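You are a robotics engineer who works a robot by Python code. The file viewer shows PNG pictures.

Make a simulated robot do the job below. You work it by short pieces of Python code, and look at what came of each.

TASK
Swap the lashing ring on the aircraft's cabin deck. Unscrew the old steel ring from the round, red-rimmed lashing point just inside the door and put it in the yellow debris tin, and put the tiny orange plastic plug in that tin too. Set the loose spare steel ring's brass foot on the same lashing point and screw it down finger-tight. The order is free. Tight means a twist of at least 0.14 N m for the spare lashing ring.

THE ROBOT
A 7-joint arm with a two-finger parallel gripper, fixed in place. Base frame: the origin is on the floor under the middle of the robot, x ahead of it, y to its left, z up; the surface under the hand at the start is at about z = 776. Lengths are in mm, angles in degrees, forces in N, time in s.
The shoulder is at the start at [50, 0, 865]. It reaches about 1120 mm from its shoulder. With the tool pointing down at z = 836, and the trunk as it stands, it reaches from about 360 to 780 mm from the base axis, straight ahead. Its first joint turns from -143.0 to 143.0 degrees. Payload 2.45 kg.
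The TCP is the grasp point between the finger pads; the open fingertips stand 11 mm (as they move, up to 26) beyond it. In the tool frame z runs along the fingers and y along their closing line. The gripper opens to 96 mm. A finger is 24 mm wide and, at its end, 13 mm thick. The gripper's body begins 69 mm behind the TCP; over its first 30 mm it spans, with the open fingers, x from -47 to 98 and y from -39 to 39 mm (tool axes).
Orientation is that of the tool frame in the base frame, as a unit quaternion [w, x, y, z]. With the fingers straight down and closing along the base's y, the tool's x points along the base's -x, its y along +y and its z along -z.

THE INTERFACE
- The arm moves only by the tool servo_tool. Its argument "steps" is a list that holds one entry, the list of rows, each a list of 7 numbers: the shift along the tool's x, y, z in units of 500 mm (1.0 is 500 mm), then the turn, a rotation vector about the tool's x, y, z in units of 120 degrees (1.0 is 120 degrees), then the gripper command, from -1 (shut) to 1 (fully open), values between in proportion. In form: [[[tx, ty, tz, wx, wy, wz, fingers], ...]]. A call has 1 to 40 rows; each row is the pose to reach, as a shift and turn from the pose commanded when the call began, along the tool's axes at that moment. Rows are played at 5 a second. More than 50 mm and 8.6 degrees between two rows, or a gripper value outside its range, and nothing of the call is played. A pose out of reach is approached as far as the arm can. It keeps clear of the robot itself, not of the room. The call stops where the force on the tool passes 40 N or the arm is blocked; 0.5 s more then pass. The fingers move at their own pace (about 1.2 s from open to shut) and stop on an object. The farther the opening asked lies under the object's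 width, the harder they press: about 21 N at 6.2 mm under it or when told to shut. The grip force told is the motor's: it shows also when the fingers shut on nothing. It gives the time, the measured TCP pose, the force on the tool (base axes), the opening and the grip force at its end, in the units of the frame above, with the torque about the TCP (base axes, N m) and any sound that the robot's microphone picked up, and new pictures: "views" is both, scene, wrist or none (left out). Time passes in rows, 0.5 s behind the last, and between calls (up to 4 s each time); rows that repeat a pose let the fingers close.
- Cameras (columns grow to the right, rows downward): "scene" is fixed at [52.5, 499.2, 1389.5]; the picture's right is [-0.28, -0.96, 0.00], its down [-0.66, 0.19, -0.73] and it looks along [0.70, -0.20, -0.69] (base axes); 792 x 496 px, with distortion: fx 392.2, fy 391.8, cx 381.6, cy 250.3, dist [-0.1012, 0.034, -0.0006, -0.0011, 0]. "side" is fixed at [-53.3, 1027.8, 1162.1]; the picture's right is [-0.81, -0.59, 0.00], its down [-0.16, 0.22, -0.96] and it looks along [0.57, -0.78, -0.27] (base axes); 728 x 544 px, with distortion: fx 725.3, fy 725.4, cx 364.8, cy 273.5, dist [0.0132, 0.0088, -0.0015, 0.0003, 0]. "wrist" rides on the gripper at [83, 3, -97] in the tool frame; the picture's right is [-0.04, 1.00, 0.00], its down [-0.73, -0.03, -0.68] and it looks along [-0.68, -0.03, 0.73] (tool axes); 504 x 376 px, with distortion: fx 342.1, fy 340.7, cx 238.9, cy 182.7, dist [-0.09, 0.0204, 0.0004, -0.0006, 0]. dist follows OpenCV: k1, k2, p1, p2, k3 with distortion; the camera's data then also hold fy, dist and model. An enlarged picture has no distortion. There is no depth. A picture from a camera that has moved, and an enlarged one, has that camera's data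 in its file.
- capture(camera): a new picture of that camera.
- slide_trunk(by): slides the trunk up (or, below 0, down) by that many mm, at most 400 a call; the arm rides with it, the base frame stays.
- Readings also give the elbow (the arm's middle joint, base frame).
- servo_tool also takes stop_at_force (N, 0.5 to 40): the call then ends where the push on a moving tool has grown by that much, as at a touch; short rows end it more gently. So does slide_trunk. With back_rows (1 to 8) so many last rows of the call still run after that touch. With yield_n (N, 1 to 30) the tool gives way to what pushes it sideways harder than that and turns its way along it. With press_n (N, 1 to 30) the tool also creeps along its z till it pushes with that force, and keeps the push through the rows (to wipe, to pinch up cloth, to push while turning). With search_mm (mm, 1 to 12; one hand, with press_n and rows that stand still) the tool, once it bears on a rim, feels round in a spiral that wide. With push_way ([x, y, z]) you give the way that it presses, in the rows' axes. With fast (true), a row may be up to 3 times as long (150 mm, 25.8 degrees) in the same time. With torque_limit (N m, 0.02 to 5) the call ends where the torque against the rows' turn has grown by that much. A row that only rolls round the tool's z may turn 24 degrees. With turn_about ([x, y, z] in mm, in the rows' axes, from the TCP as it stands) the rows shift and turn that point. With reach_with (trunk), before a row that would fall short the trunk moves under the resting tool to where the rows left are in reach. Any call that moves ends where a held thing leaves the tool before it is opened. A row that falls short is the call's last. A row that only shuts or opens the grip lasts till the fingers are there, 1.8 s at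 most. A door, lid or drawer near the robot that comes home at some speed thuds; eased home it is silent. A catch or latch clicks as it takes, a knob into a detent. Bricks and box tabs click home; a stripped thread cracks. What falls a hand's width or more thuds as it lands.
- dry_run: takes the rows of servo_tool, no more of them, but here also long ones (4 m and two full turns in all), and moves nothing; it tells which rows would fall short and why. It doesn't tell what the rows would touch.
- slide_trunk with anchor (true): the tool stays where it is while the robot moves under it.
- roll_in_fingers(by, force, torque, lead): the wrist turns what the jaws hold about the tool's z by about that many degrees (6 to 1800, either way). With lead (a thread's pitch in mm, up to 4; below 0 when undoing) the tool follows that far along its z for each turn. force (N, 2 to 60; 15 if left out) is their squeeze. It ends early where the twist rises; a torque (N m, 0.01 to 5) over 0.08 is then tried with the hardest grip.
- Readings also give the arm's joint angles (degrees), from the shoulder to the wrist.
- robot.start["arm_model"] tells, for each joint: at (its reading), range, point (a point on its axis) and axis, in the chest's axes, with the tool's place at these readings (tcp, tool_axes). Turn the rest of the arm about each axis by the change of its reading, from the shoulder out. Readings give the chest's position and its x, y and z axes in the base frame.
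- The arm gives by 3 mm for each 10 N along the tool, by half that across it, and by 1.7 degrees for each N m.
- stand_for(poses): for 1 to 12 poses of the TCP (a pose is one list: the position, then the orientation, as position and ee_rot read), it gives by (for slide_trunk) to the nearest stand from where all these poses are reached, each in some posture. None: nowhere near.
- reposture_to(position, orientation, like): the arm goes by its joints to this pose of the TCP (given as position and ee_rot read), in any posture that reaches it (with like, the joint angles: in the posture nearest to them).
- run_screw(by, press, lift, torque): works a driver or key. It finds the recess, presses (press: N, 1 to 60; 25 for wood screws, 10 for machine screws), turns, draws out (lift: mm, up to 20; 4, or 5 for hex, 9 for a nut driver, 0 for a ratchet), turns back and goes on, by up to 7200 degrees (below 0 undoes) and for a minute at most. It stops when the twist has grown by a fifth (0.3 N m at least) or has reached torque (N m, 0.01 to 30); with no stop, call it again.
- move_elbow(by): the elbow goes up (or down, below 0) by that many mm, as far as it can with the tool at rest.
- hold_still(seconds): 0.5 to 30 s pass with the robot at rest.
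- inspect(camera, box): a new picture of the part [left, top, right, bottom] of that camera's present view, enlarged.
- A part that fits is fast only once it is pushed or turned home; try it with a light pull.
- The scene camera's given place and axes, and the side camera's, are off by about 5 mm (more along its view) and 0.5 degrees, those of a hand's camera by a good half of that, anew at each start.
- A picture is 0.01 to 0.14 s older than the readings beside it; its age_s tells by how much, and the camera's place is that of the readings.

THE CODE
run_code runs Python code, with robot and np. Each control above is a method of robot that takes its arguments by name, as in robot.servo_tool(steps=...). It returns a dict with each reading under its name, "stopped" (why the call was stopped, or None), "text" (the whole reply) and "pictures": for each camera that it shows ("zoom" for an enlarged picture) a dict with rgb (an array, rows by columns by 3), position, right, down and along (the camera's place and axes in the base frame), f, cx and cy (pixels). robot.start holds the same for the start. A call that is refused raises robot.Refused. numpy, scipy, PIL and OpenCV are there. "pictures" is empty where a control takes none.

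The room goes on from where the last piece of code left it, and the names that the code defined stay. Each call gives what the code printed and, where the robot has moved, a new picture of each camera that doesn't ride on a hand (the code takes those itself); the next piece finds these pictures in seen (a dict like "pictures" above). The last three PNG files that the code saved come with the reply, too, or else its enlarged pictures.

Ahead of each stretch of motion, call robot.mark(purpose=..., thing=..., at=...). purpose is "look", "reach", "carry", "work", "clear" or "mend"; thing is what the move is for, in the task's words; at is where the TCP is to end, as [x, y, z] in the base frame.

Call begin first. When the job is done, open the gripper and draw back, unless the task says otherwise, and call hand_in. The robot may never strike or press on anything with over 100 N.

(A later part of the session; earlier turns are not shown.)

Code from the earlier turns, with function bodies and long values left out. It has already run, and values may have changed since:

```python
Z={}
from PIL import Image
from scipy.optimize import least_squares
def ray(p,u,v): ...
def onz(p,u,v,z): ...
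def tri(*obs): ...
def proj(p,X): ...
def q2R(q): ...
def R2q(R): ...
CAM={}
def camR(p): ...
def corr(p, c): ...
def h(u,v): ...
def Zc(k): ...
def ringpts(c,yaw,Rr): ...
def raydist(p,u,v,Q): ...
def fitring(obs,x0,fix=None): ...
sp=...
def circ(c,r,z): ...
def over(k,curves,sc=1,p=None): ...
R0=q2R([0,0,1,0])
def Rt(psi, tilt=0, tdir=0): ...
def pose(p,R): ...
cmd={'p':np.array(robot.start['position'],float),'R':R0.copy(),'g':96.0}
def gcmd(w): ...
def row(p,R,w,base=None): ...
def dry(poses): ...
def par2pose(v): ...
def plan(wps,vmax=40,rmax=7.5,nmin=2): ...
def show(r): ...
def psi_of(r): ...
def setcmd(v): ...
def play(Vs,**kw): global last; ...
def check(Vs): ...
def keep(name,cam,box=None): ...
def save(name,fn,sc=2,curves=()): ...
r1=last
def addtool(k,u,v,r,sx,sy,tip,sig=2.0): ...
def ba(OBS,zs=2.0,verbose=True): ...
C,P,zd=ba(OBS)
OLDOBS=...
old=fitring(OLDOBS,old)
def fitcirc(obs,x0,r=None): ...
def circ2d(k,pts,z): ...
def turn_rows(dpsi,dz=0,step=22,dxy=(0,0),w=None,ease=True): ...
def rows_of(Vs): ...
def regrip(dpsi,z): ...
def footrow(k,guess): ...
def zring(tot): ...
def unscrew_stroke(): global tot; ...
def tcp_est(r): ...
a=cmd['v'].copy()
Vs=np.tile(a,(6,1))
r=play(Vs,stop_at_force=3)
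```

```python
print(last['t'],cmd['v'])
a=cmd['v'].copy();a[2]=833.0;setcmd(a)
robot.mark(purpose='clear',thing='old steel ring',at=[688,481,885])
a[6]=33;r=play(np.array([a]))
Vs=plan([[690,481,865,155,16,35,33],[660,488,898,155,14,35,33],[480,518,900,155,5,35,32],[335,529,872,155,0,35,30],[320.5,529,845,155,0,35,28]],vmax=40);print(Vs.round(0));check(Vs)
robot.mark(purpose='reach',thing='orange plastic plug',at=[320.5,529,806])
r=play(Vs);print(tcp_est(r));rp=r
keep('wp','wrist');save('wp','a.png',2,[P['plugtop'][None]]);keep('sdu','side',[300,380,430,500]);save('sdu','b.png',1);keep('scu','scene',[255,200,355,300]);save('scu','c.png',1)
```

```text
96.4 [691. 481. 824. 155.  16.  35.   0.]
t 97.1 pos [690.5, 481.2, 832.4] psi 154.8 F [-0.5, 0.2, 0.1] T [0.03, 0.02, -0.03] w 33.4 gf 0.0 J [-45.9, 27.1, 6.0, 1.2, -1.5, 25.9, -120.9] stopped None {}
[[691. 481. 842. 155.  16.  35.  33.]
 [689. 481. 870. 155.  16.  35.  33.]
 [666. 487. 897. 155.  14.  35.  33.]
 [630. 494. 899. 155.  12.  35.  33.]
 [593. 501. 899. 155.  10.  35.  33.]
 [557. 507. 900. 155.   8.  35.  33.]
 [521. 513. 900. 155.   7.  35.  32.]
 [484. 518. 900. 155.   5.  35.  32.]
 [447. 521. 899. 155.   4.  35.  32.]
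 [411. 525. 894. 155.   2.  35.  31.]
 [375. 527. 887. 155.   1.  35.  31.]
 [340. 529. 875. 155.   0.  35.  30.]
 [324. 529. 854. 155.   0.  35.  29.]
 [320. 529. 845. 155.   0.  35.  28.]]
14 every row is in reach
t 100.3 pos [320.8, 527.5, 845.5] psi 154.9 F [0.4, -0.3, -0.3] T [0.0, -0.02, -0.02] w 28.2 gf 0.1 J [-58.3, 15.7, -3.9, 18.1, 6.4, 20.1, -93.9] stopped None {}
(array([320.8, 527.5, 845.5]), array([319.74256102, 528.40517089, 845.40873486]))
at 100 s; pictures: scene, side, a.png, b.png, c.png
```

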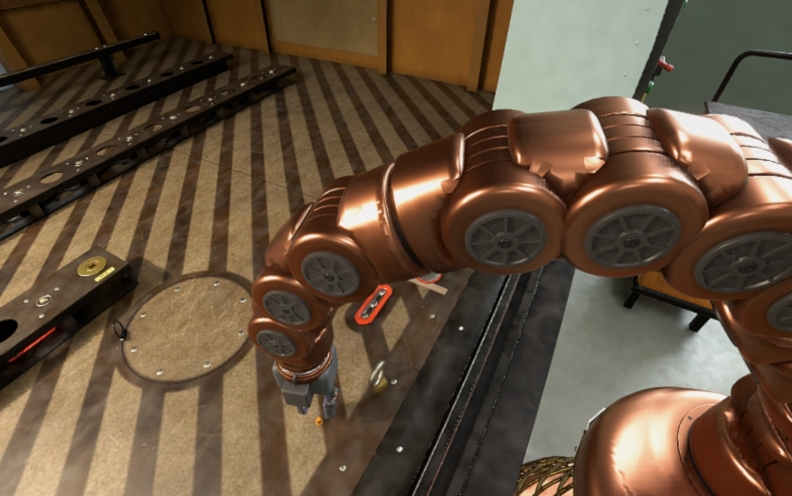

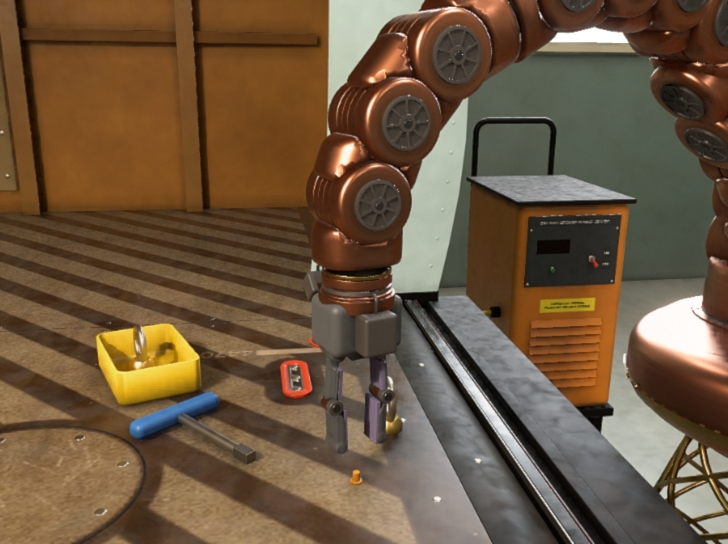

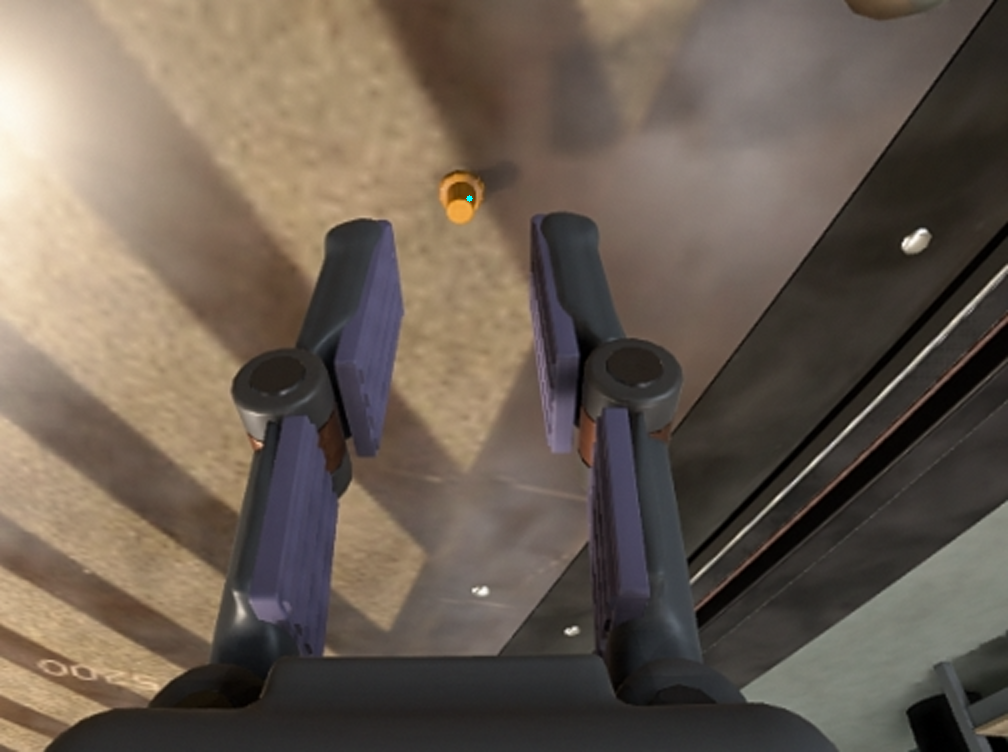

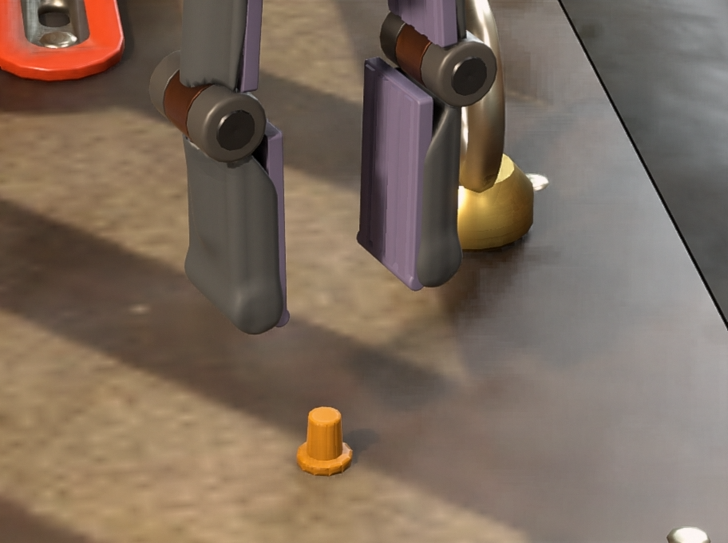

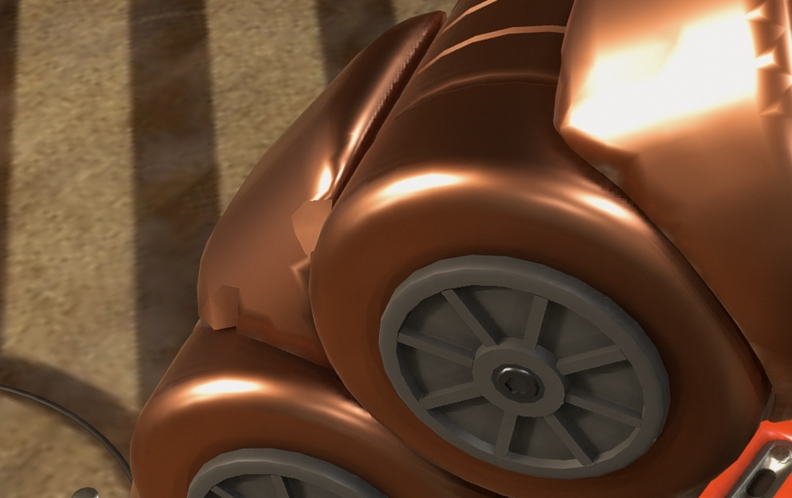

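```python
Z['sd_p']=Z['sdu'];CAM['sd_p']='side'
def wcam(name,v):
    # wrist picture re-placed by the commanded pose (the readings scatter by a mm)
    p,R,_=par2pose(v);q=dict(Z[name]);R1=camR(Z['w0']);Rrel=R0.T@R1
    q['position']=p+R@np.array([83.2,3.3,-96.8]);q['right'],q['down'],q['along']=(R@Rrel).T
    return corr(q,C['wrist'])
W=wcam('wp',cmd['v'])
print('top',tri((Zc('wp'),*h(460,210)),(Zc('sd_p'),324,414)),tri((W,*h(460,210)),(Zc('sd_p'),324,414)))
print('flange',tri((Zc('wp'),*h(461.5,191)),(Zc('sd_p'),324.5,456)),tri((W,*h(461.5,191)),(Zc('sd_p'),324.5,456)))
p,R,_=par2pose(cmd['v'])
tips=np.array([p+R@[sx*12,sy*14.1,26] for sx in(1,-1) for sy in (1,-1)]);print(proj(Zc('sd_p'),tips).round(0));print((proj(W,tips)*2+.5).round(0))
for z in (786,788,790): print(z,onz(W,*h(460,210),z),onz(Zc('sd_p'),324,414,z))
```

```text
top (array([318.7, 531.5, 792. ]), [0.5, 0.5]) (array([319.2, 532. , 791.9]), [1.1, 1.1])
flange (array([318.5, 531.5, 782. ]), [0.4, 0.4]) (array([318.9, 532. , 781.9]), [1.1, 1.1])
[[354. 253.]
 [238. 284.]
 [409. 303.]
 [290. 335.]]
[[540. 214.]
 [400. 219.]
 [537. 308.]
 [412. 312.]]
786 [317.10041088 534.39621538 786.        ] [324.41239285 523.07831348 786.        ]
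788 [318.09959145 533.8217351  788.        ] [322.42805483 525.74882341 788.        ]
790 [319.09877202 533.24725481 790.        ] [320.44371682 528.41933335 790.        ]
at 100 s; pictures: none, as the robot has not moved
```

```python
Vs=plan([[317.8,531,825,155,0,35,24],[317.6,531.1,806,155,0,35,20]],vmax=16)
e=Vs[-1].copy();e[6]=3
r=play(np.vstack([Vs,e]));print(tcp_est(r))
keep('wp2','wrist');save('wp2','a.png',2);keep('sdu','side',[320,420,400,500]);save('sdu','b.png',1)
```

```text
t 102.6 pos [318.2, 531.1, 807.2] psi 154.8 F [-0.8, 0.1, 2.2] T [0.02, -0.01, 0.01] w 8.0 gf 18.0 J [-58.7, 16.8, -4.2, 18.4, 6.6, 18.6, -93.4] stopped None {}
(array([318.2, 531.1, 807.2]), array([316.29100124, 531.9828298 , 808.38015898]))
at 103 s; pictures: scene, side, a.png, b.png
```

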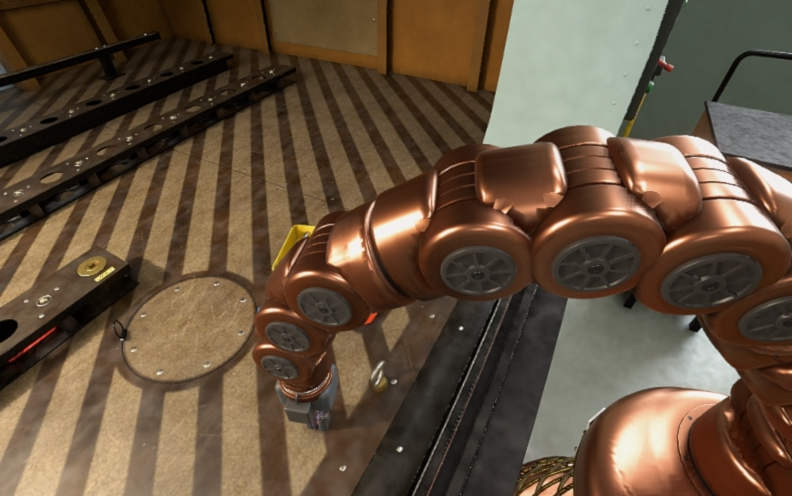

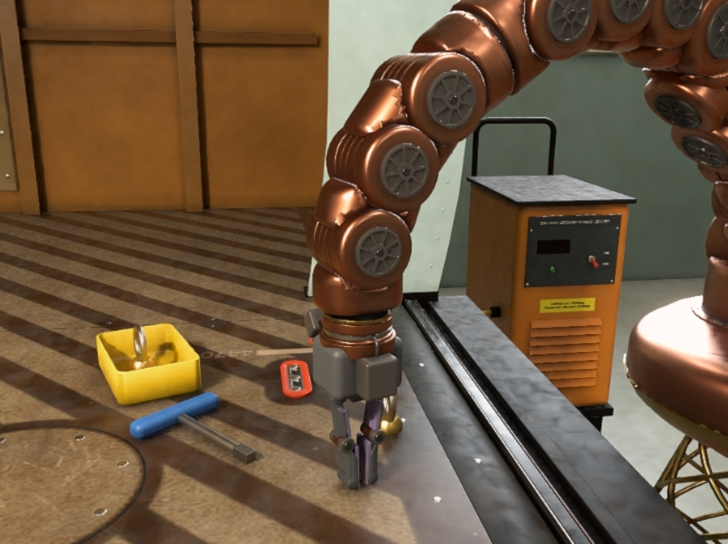

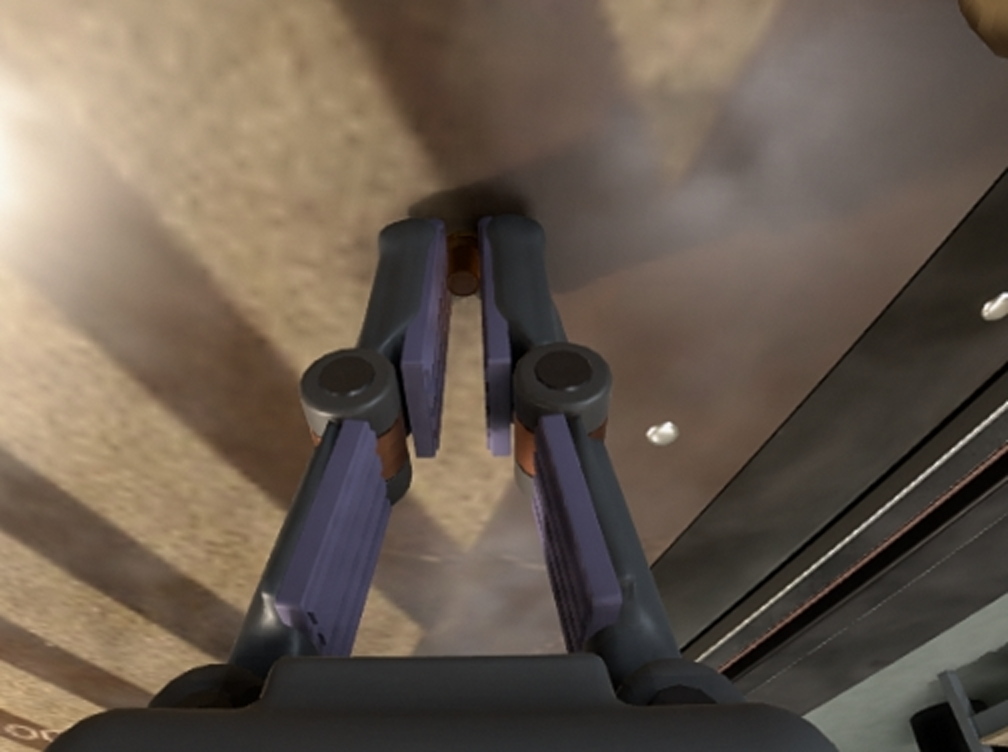

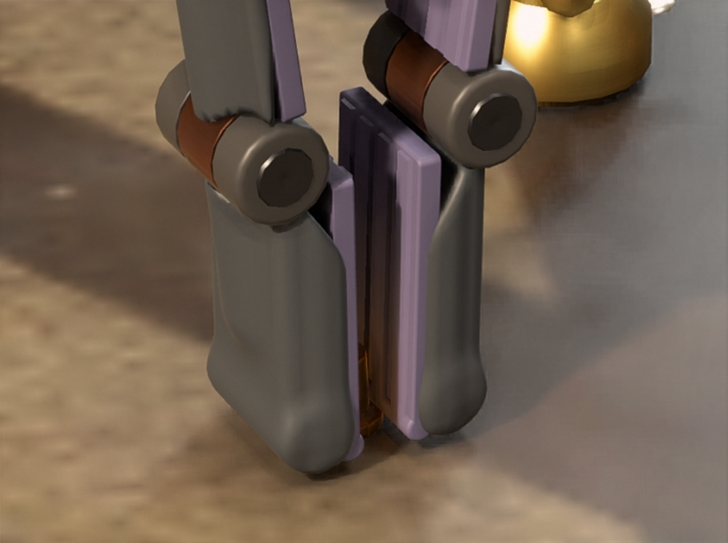

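```python
robot.mark(purpose='carry',thing='orange plastic plug',at=[644,506,815])
Vs=plan([[322,531,835,155,0,35,3],[380,526,868,155,2,35,3],[570,511,880,155,10,35,3],[636,506,862,155,13,35,3],[644,506,815.5,155,13,35,3]],vmax=38);print(Vs.round(0));check(Vs)
r=play(Vs);print(tcp_est(r))
keep('wu','wrist');save('wu','a.png',2);keep('scu','scene',[255,200,355,300]);save('scu','c.png',1)
```

```text
[[318. 531. 815. 155.   0.  35.   3.]
 [326. 531. 842. 155.   0.  35.   3.]
 [357. 528. 861. 155.   1.  35.   3.]
 [392. 525. 870. 155.   2.  35.   3.]
 [429. 522. 874. 155.   4.  35.   3.]
 [466. 519. 877. 155.   5.  35.   3.]
 [503. 516. 879. 155.   7.  35.   3.]
 [540. 513. 880. 155.   9.  35.   3.]
 [576. 510. 880. 155.  10.  35.   3.]
 [613. 508. 874. 155.  12.  35.   3.]
 [640. 506. 852. 155.  13.  35.   3.]
 [644. 506. 825. 155.  13.  35.   3.]
 [644. 506. 816. 155.  13.  35.   3.]]
13 every row is in reach
t 105.8 pos [645.1, 505.7, 814.9] psi 155.0 F [0.7, 0.5, 0.1] T [0.02, 0.0, 0.01] w 8.0 gf 18.4 J [-46.5, 26.0, 3.8, 3.7, -2.6, 24.7, -115.7] stopped None {}
(array([645.1, 505.7, 814.9]), array([641.92056041, 505.86893725, 814.82207778]))
at 106 s; pictures: scene, side, a.png, c.png
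```

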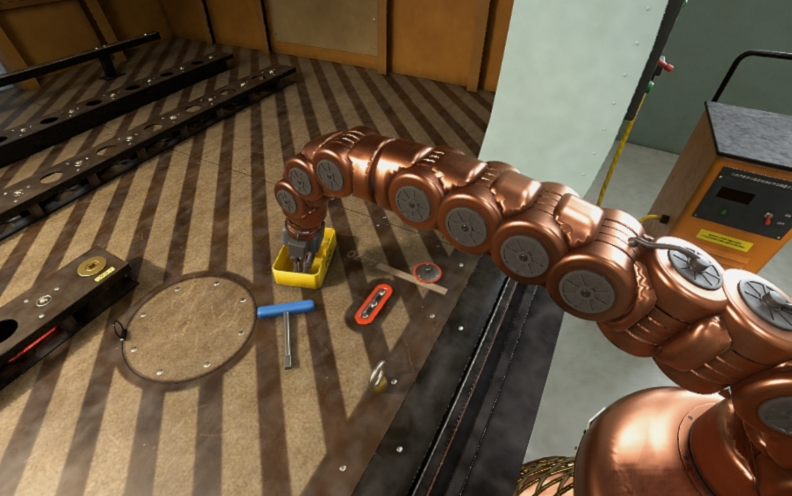

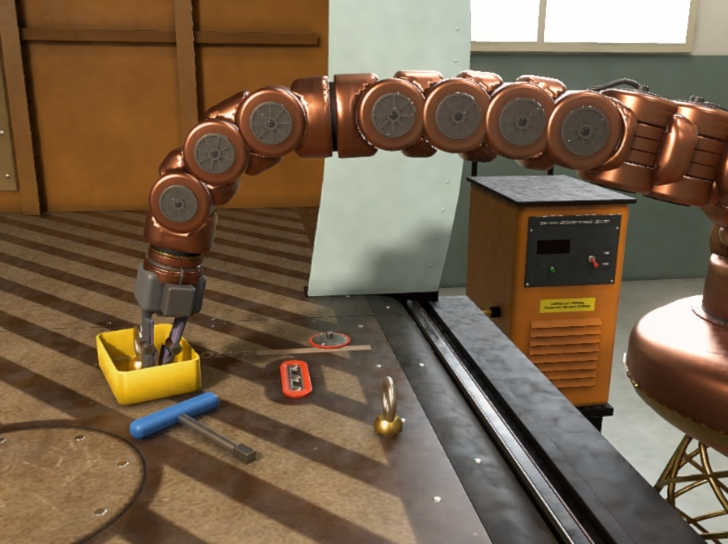

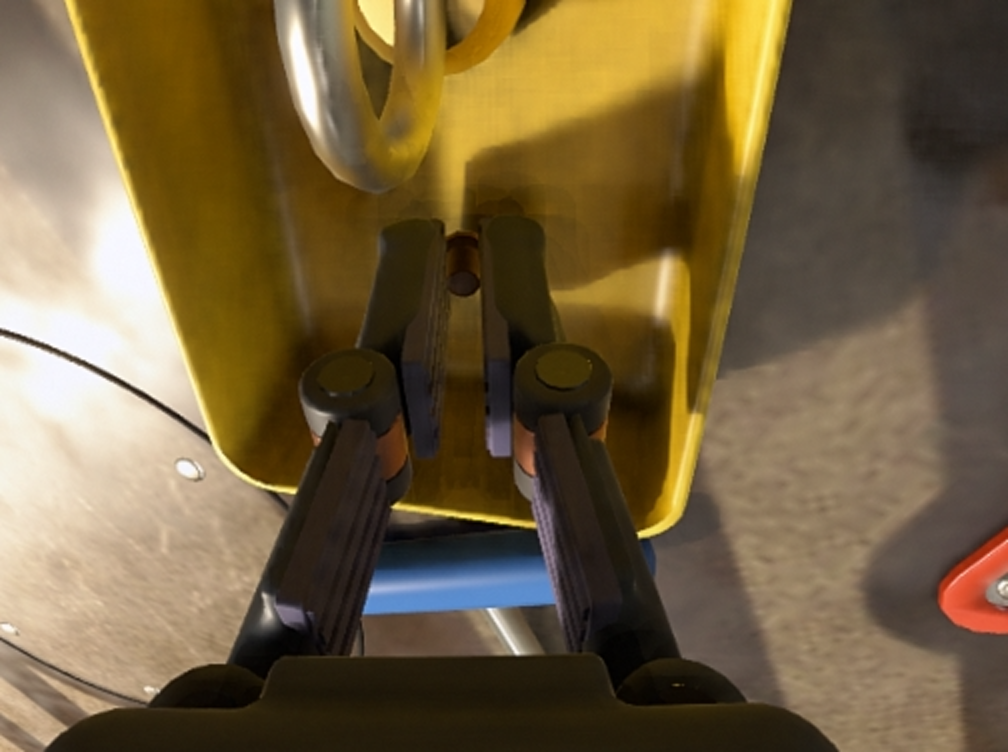

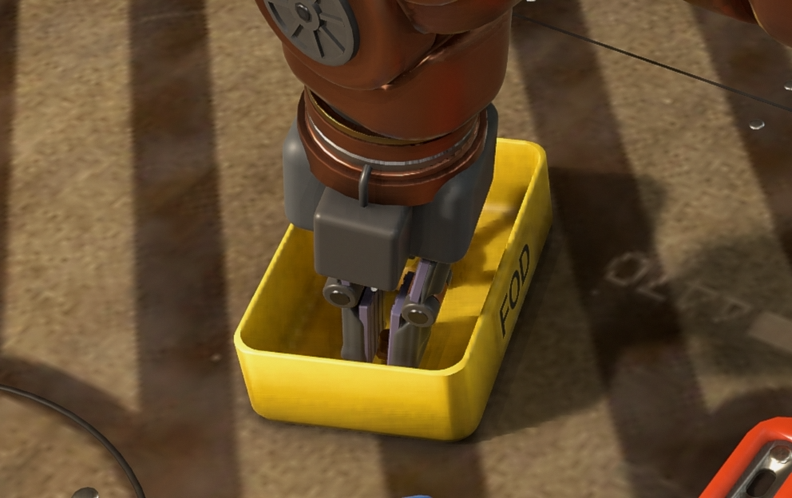

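```python
SPOBS={'sc_spare':[(513,76),(530,95),(524,140),(441,200),(450,160),(478,105),(500,185)],
'sd_spare':[(394,44),(370,90),(370,140),(375,190),(428,140),(422,85),(425,210)]}
sp=fitring(SPOBS,sp,fix=list(old[4:]))
keep('sd_stud','side',[295,265,365,355]);keep('sc_stud','scene',[395,235,465,300])
robot.mark(purpose='clear',thing='orange plastic plug',at=[640,505,870])
a=cmd['v'].copy();a[6]=25;r=play(np.array([a]))
keep('wu','wrist');save('wu','c.png',2)
S=sp[:2]+[-1.5,1.5]
Vs=plan([[642,505,850,155,13,35,25],[612,497,888,153,12,35,28],[470,460,905,143,4,35,36],[S[0]+12,S[1]+4,895,136,0,35,40],[S[0],S[1],876,135,0,35,40]],vmax=40);print(Vs.round(0));check(Vs)
robot.mark(purpose='reach',thing='spare steel ring',at=[S[0],S[1],824])
r=play(Vs);print(tcp_est(r));rs=r
keep('ws','wrist');save('ws','a.png',2);keep('sds','side',[335,320,445,450]);save('sds','b.png',1)
```

```text
[355.3 422.7 816.2 -44.9  20.7   4.3] [-0.  -0.2  0.6 -0.1  0.1 -0.1 -0.5  0.1 -0.1  0.   0.4 -0.1  0.2  0.1
  0.   0.1]
t 106.6 pos [645.0, 506.2, 814.4] psi 155.0 F [0.7, -0.3, -0.1] T [-0.01, 0.0, 0.0] w 24.4 gf 0.0 J [-46.6, 26.0, 3.8, 3.7, -2.6, 24.7, -115.6] stopped None {}
[[644. 506. 825. 155.  13.  35.  25.]
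 [642. 505. 852. 155.  13.  35.  25.]
 [622. 500. 882. 154.  12.  35.  27.]
 [589. 491. 894. 151.  11.  35.  30.]
 [554. 482. 900. 149.   9.  35.  32.]
 [519. 473. 903. 146.   7.  35.  34.]
 [483. 464. 905. 144.   5.  35.  35.]
 [448. 454. 905. 142.   3.  35.  37.]
 [413. 443. 903. 139.   1.  35.  39.]
 [378. 432. 898. 137.   0.  35.  40.]
 [358. 425. 884. 135.   0.  35.  40.]
 [354. 424. 876. 135.   0.  35.  40.]]
12 every row is in reach
t 109.8 pos [352.4, 424.3, 877.1] psi 135.0 F [0.3, -0.6, -0.1] T [-0.04, -0.02, -0.01] w 40.0 gf 0.1 J [-54.9, 11.3, 0.5, 23.1, -1.1, 17.9, -80.0] stopped None {}
(array([352.4, 424.3, 877.1]), array([352.23733077, 425.43883306, 877.7794356 ]))
at 110 s; pictures: scene, side, c.png, a.png, b.png
```

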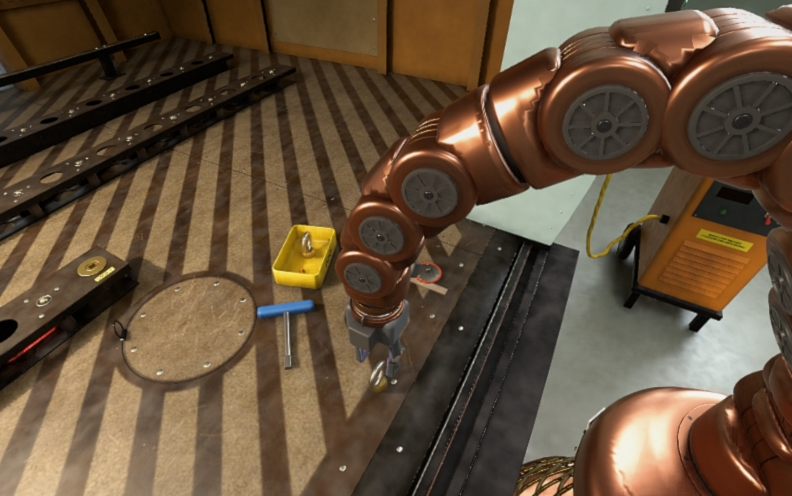

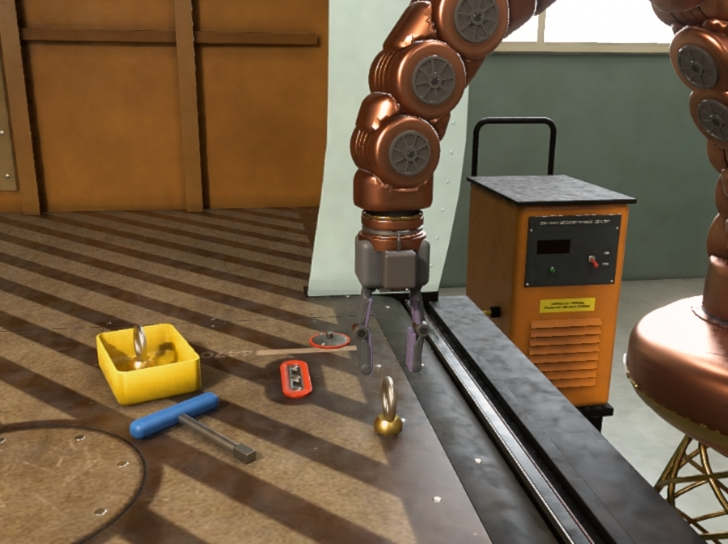

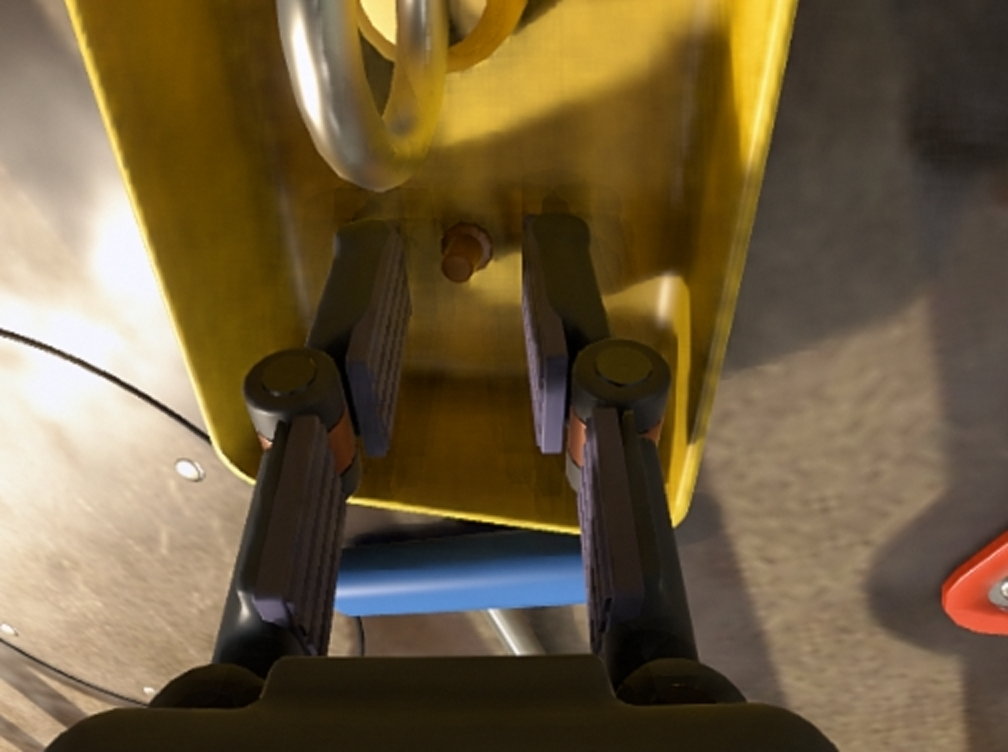

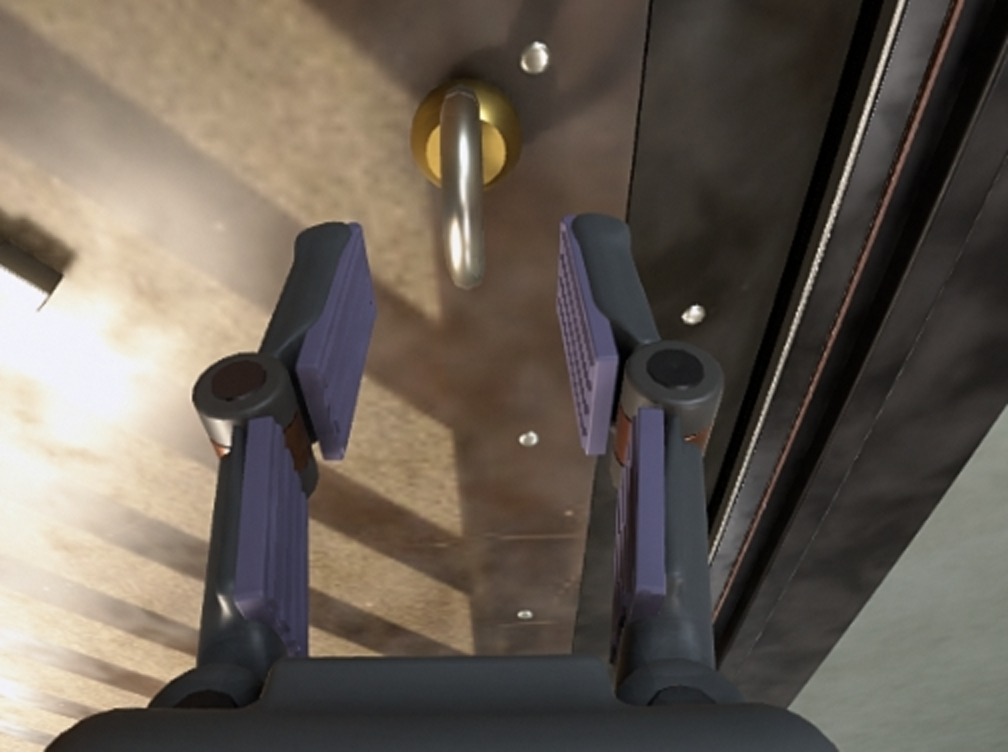

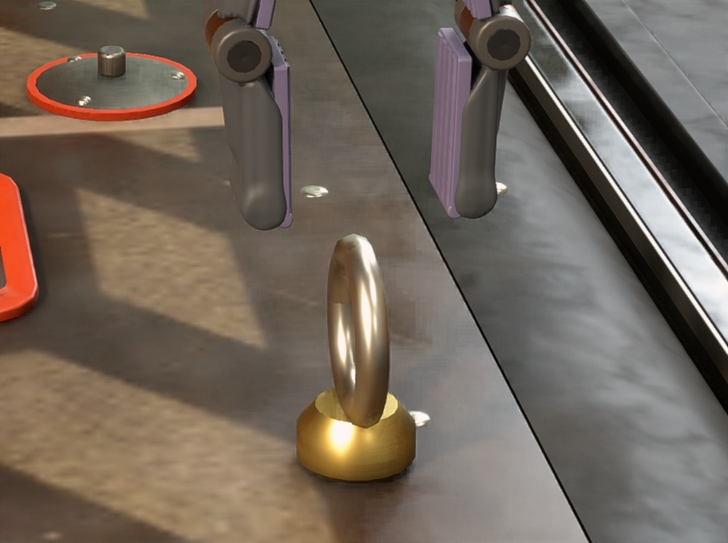

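```python
keep('wsz','wrist',[170,20,300,155]);save('wsz','a.png',2)
pw=Zc('w1');Rr=q2R(r1['ee_rot']);TW_p=Rr.T@(pw['position']-np.array(r1['position']));TW_R=Rr.T@camR(pw);print(TW_p,TW_R.round(3))
def wcam(name,v):
    p,R,_=par2pose(v);q=dict(Z[name]);q['position']=p+R@TW_p;q['right'],q['down'],q['along']=(R@TW_R).T;return q
W=wcam('ws',cmd['v']);p,R,_=par2pose(cmd['v'])
tips=np.array([p+R@[sx*12,sy*20.2,25.9] for sx in(1,-1) for sy in (1,-1)]);print(proj(Zc('sds'),tips).round(0));print((proj(W,tips)*2+.5).round(0))
Image.fromarray(over('sds',[tips],1)).save('b.png')
Image.fromarray(over('ws',[tips],2,p=W)).save('c.png')
```

```text
[ 83.65799781   5.55693461 -94.52374052] [[-0.037 -0.732 -0.681]
 [ 0.999 -0.029 -0.023]
 [-0.003 -0.681  0.732]]
[[428. 192.]
 [277. 200.]
 [448. 228.]
 [292. 237.]]
[[562. 217.]
 [362. 224.]
 [558. 311.]
 [378. 316.]]
at 110 s; pictures: a.png, b.png, c.png
```

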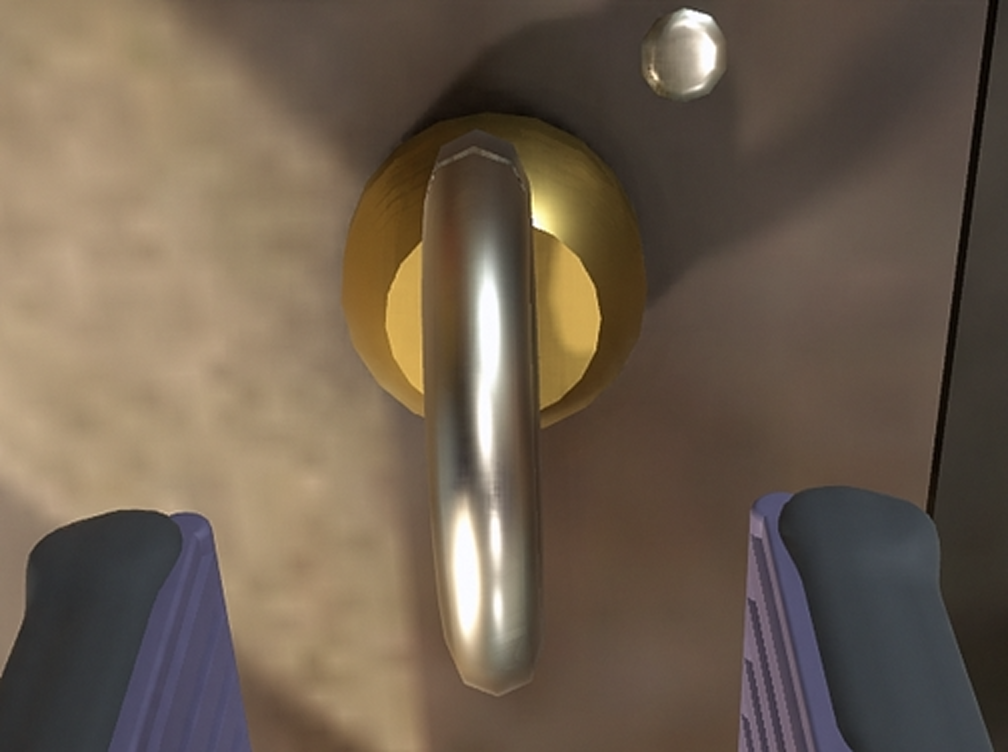

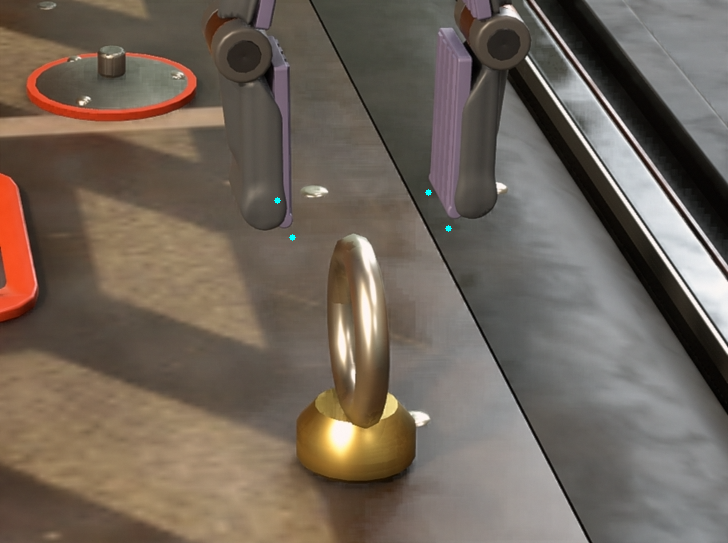

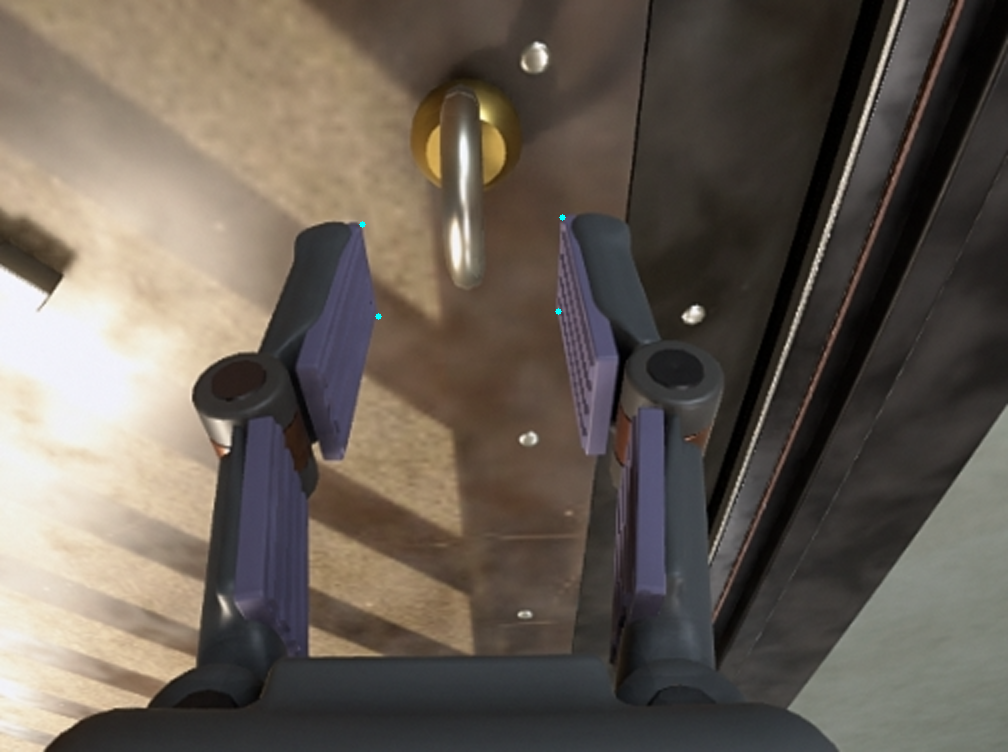

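```python
def fitring2(obs,x0,fix):
    def res(x):
        Q=ringpts(x[:3],x[3],fix[0]);return [raydist(p,u,v,Q)-fix[1] for p,pts in obs for u,v in pts]
    s=least_squares(res,x0,diff_step=1e-5);print(s.x.round(1),np.round(s.fun,1));return s.x
def shifted(k,X,uv):
    p=Zc(k)
    def res(d):
        q=dict(p);q['position']=p['position']+d[0]*p['right']+d[1]*p['down'];return (proj(q,X)-np.array(uv)).ravel()
    d=least_squares(res,[0,0]).x;q=dict(p);q['position']=p['position']+d[0]*p['right']+d[1]*p['down'];print('shift',d.round(1));return q
Sd=shifted('sds',tips[[0,2,3]],[(429,181),(448,218),(293,227)])
Wz=wcam('wsz',cmd['v'])
wp_=[h(*a) for a in [(476,129),(423,230),(532,230),(425,400),(540,400),(434,580),(543,580),(497,696)]]
x=fitring2([(Sd,[(354,234),(329,280),(329,330),(334,380),(388,330),(382,275),(385,400)]),(Wz,wp_)],[354,424,815,-45],(20.7,4.3))
x2=fitring2([(Wz,wp_)],[354,424,815,-45],(20.7,4.3))
# the same wrist-only fit on the old ring's picture, as a check
v1=np.array([576.7,247.3,884.7,-45.3,0,0,44]);fitring2([(wcam('w1z',v1),OLDOBS['w1z'])],[577,251,822,-45],(20.7,4.3))
print(cmd['v'])
Image.fromarray(over('wsz',[circ(x,16,x[2]-31),circ(x,10.5,x[2]-22),ringpts(x[:3],x[3],20.7)],2,p=Wz)).save('a.png')
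Image.fromarray(over('w1z',[circ(old,16,old[2]-31),circ(old,10.5,old[2]-22),ringpts(old[:3],old[3],20.7)],2)).save('b.png')
```

```text
shift [-0.1  2.6]
[354.  424.7 814.6 -45.2] [-0.2 -0.1 -0.1  0.1 -0.2  0.  -0.3  0.2  0.1  0.2  0.1  0.5  0.3  0.3
  0.3]
[354.5 423.9 816.5 -44.8] [-0.1 -0.   0.1  0.1  0.3  0.3 -0.  -0.1]
[576.1 251.2 823.5 -45.2] [-0.1  0.1  0.   0.1  0.2  0.2  0.1 -0.1]
[353.75664731 424.19478819 876.         135.           0.
  35.          40.        ]
at 110 s; pictures: a.png, b.png
```

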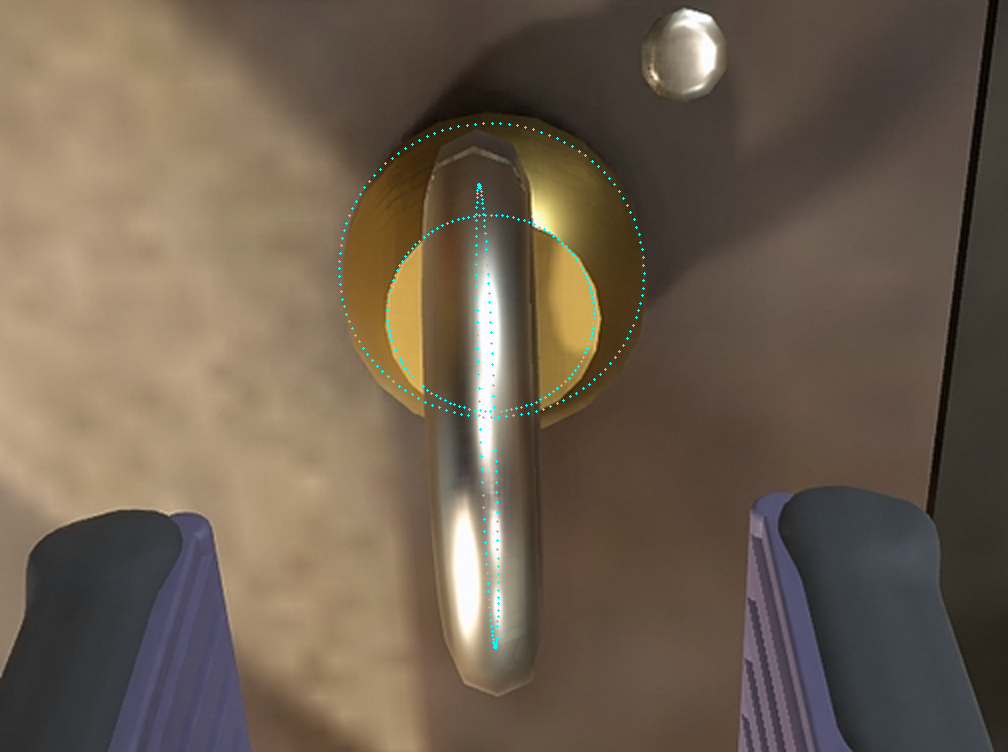

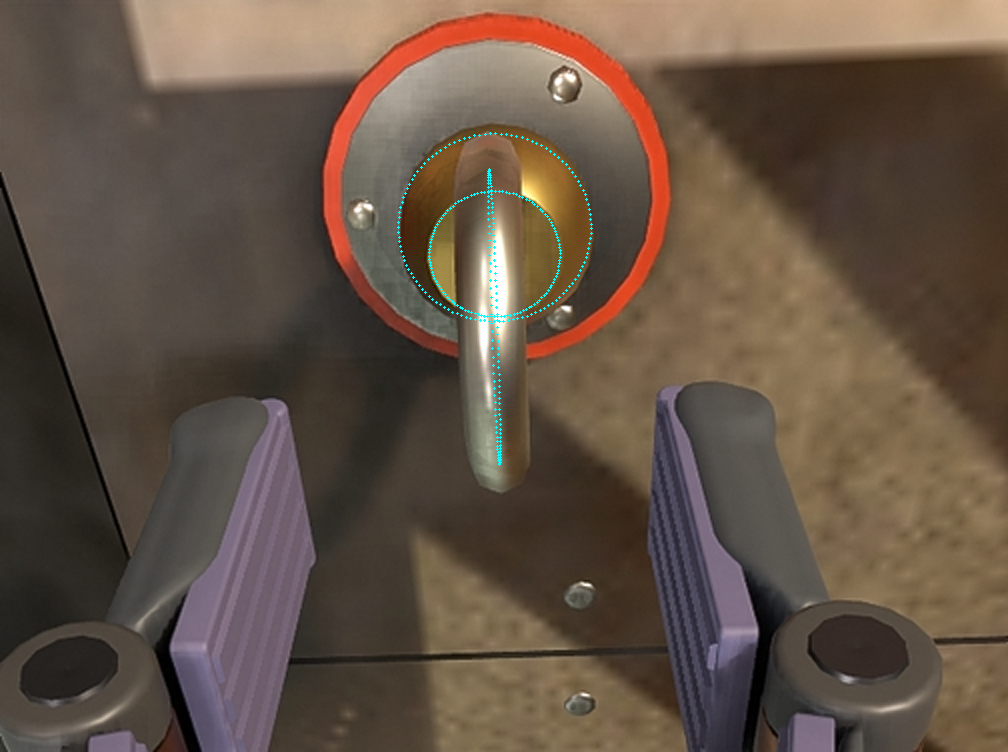

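```python
Vs=plan([[354.1,424.6,850,135,0,35,32],[354.1,424.6,823,135,0,35,22]],vmax=22)
e=Vs[-1].copy();e[6]=0
r=play(np.vstack([Vs,e]));print(tcp_est(r))
keep('ws2','wrist');save('ws2','a.png',2);keep('sdu','side',[345,350,435,450]);save('sdu','b.png',1)
keep('ws2z','wrist',[180,70,290,240]);save('ws2z','c.png',2)
```

```text
t 111.7 pos [353.3, 424.9, 823.4] psi 135.0 F [-0.6, 0.2, 0.6] T [-0.01, 0.0, 0.0] w 9.0 gf 20.6 J [-55.0, 13.0, 0.6, 23.9, -1.3, 15.2, -79.9] stopped None {}
(array([353.3, 424.9, 823.4]), array([352.95801217, 425.81332439, 823.43039684]))
at 112 s; pictures: scene, side, a.png, b.png, c.png
```

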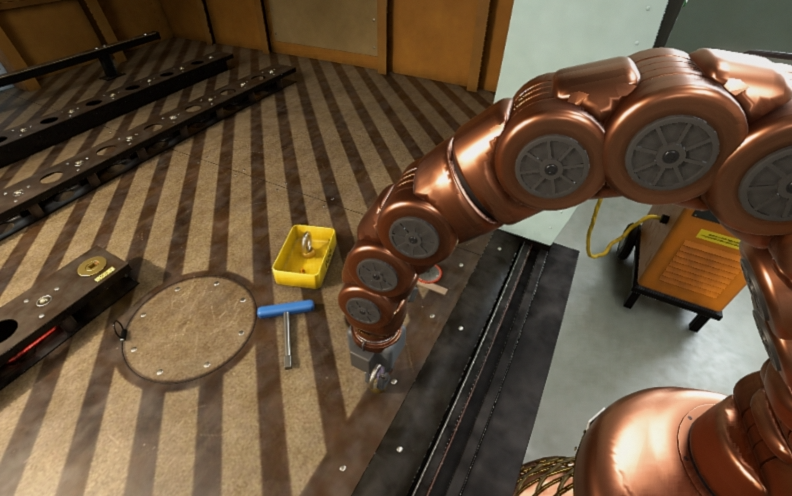

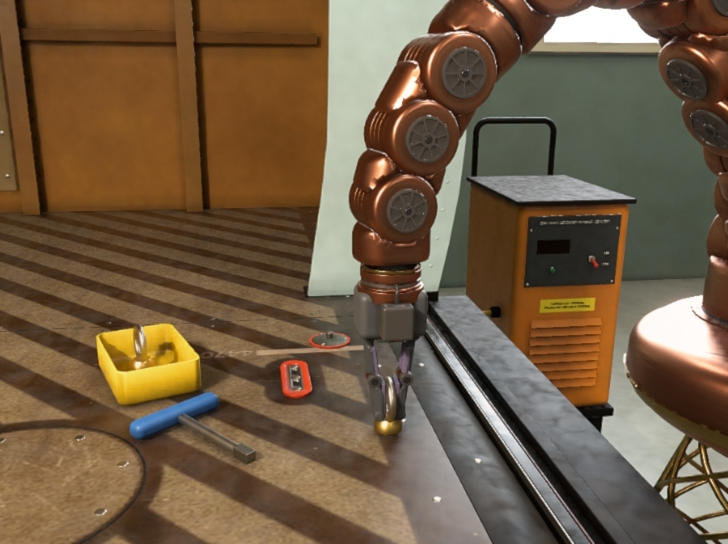

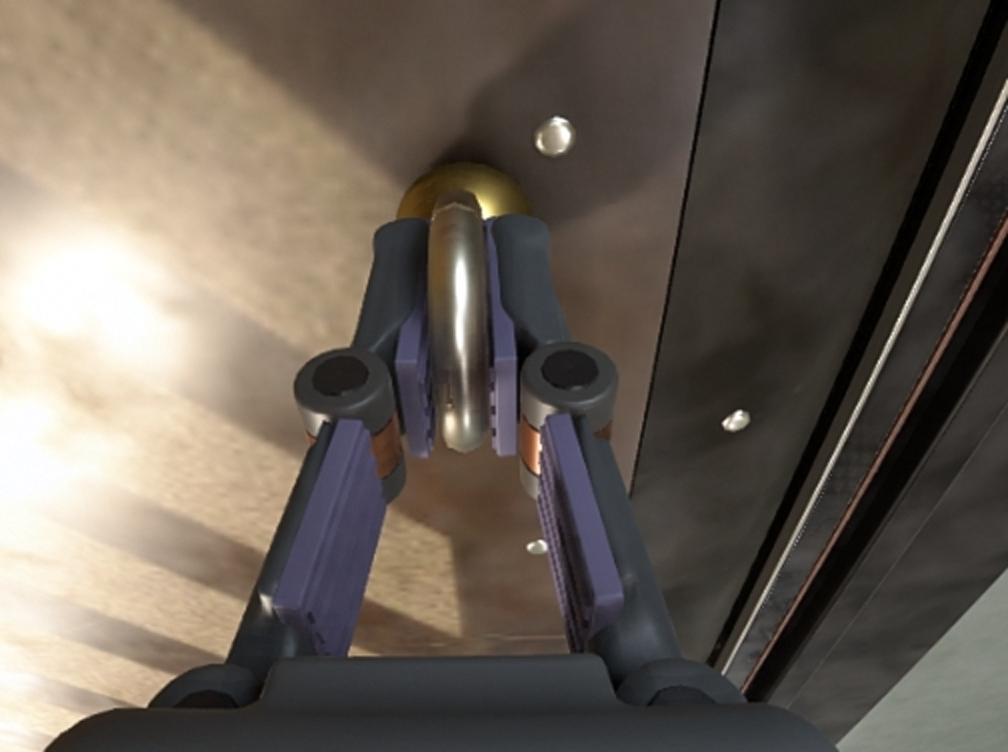

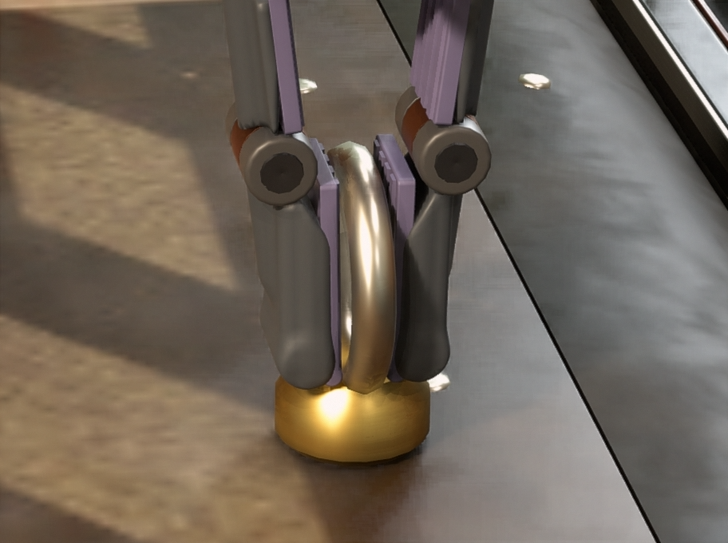

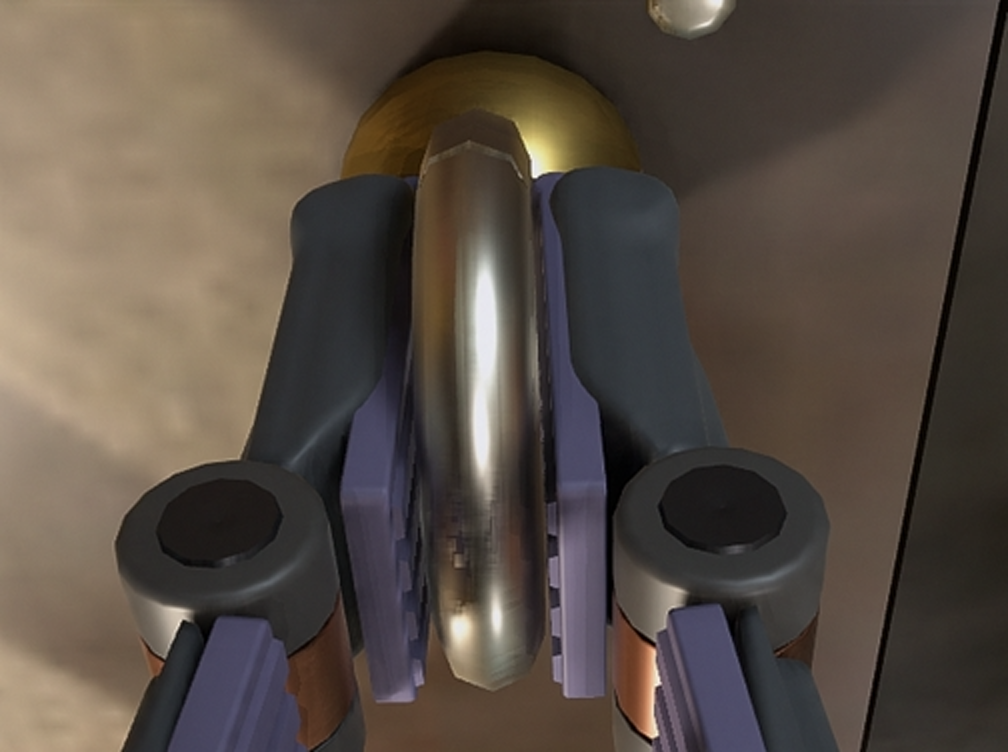

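```python
robot.mark(purpose='carry',thing='spare steel ring',at=[576.6,251.3,840])
Vs=plan([[358,421,846,137,0,35,0],[420,372,872,152,0,35,0],[555,268,872,181,0,35,0],[576.6,251.35,848,184.8,0,35,0]],vmax=34);print(Vs.round(0));check(Vs)
r=play(Vs);print(tcp_est(r))
keep('sdu','side',[295,265,365,355]);save('sdu','a.png',1);keep('scu','scene',[395,235,465,300]);keep('wu','wrist');save('wu','c.png',2)
Image.fromarray(np.hstack([Z['scu']['rgb'][:,200:600],Z['sc_ref']['rgb'][:,200:600],Z['sc_stud']['rgb'][:,200:600]])).save('b.png')
```

```text
[[355. 424. 831. 135.   0.  35.   0.]
 [362. 418. 852. 138.   0.  35.   0.]
 [385. 400. 865. 144.   0.  35.   0.]
 [409. 381. 871. 150.   0.  35.   0.]
 [434. 361. 872. 155.   0.  35.   0.]
 [459. 342. 872. 161.   0.  35.   0.]
 [484. 322. 872. 166.   0.  35.   0.]
 [509. 303. 872. 172.   0.  35.   0.]
 [534. 284. 872. 177.   0.  35.   0.]
 [559. 265. 871. 182.   0.  35.   0.]
 [573. 254. 854. 184.   0.  35.   0.]
 [577. 251. 848. 185.   0.  35.   0.]]
12 every row is in reach
t 114.5 pos [576.2, 251.1, 846.6] psi 184.7 F [1.1, 0.7, -0.2] T [0.0, 0.0, 0.03] w 9.0 gf 20.2 J [-44.2, 14.7, 16.5, 17.7, -26.3, 20.9, -152.1] stopped None {}
(array([576.2, 251.1, 846.6]), array([574.2173485 , 251.377289  , 847.40042313]))
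at 114 s; pictures: scene, side, a.png, c.png, b.png
```

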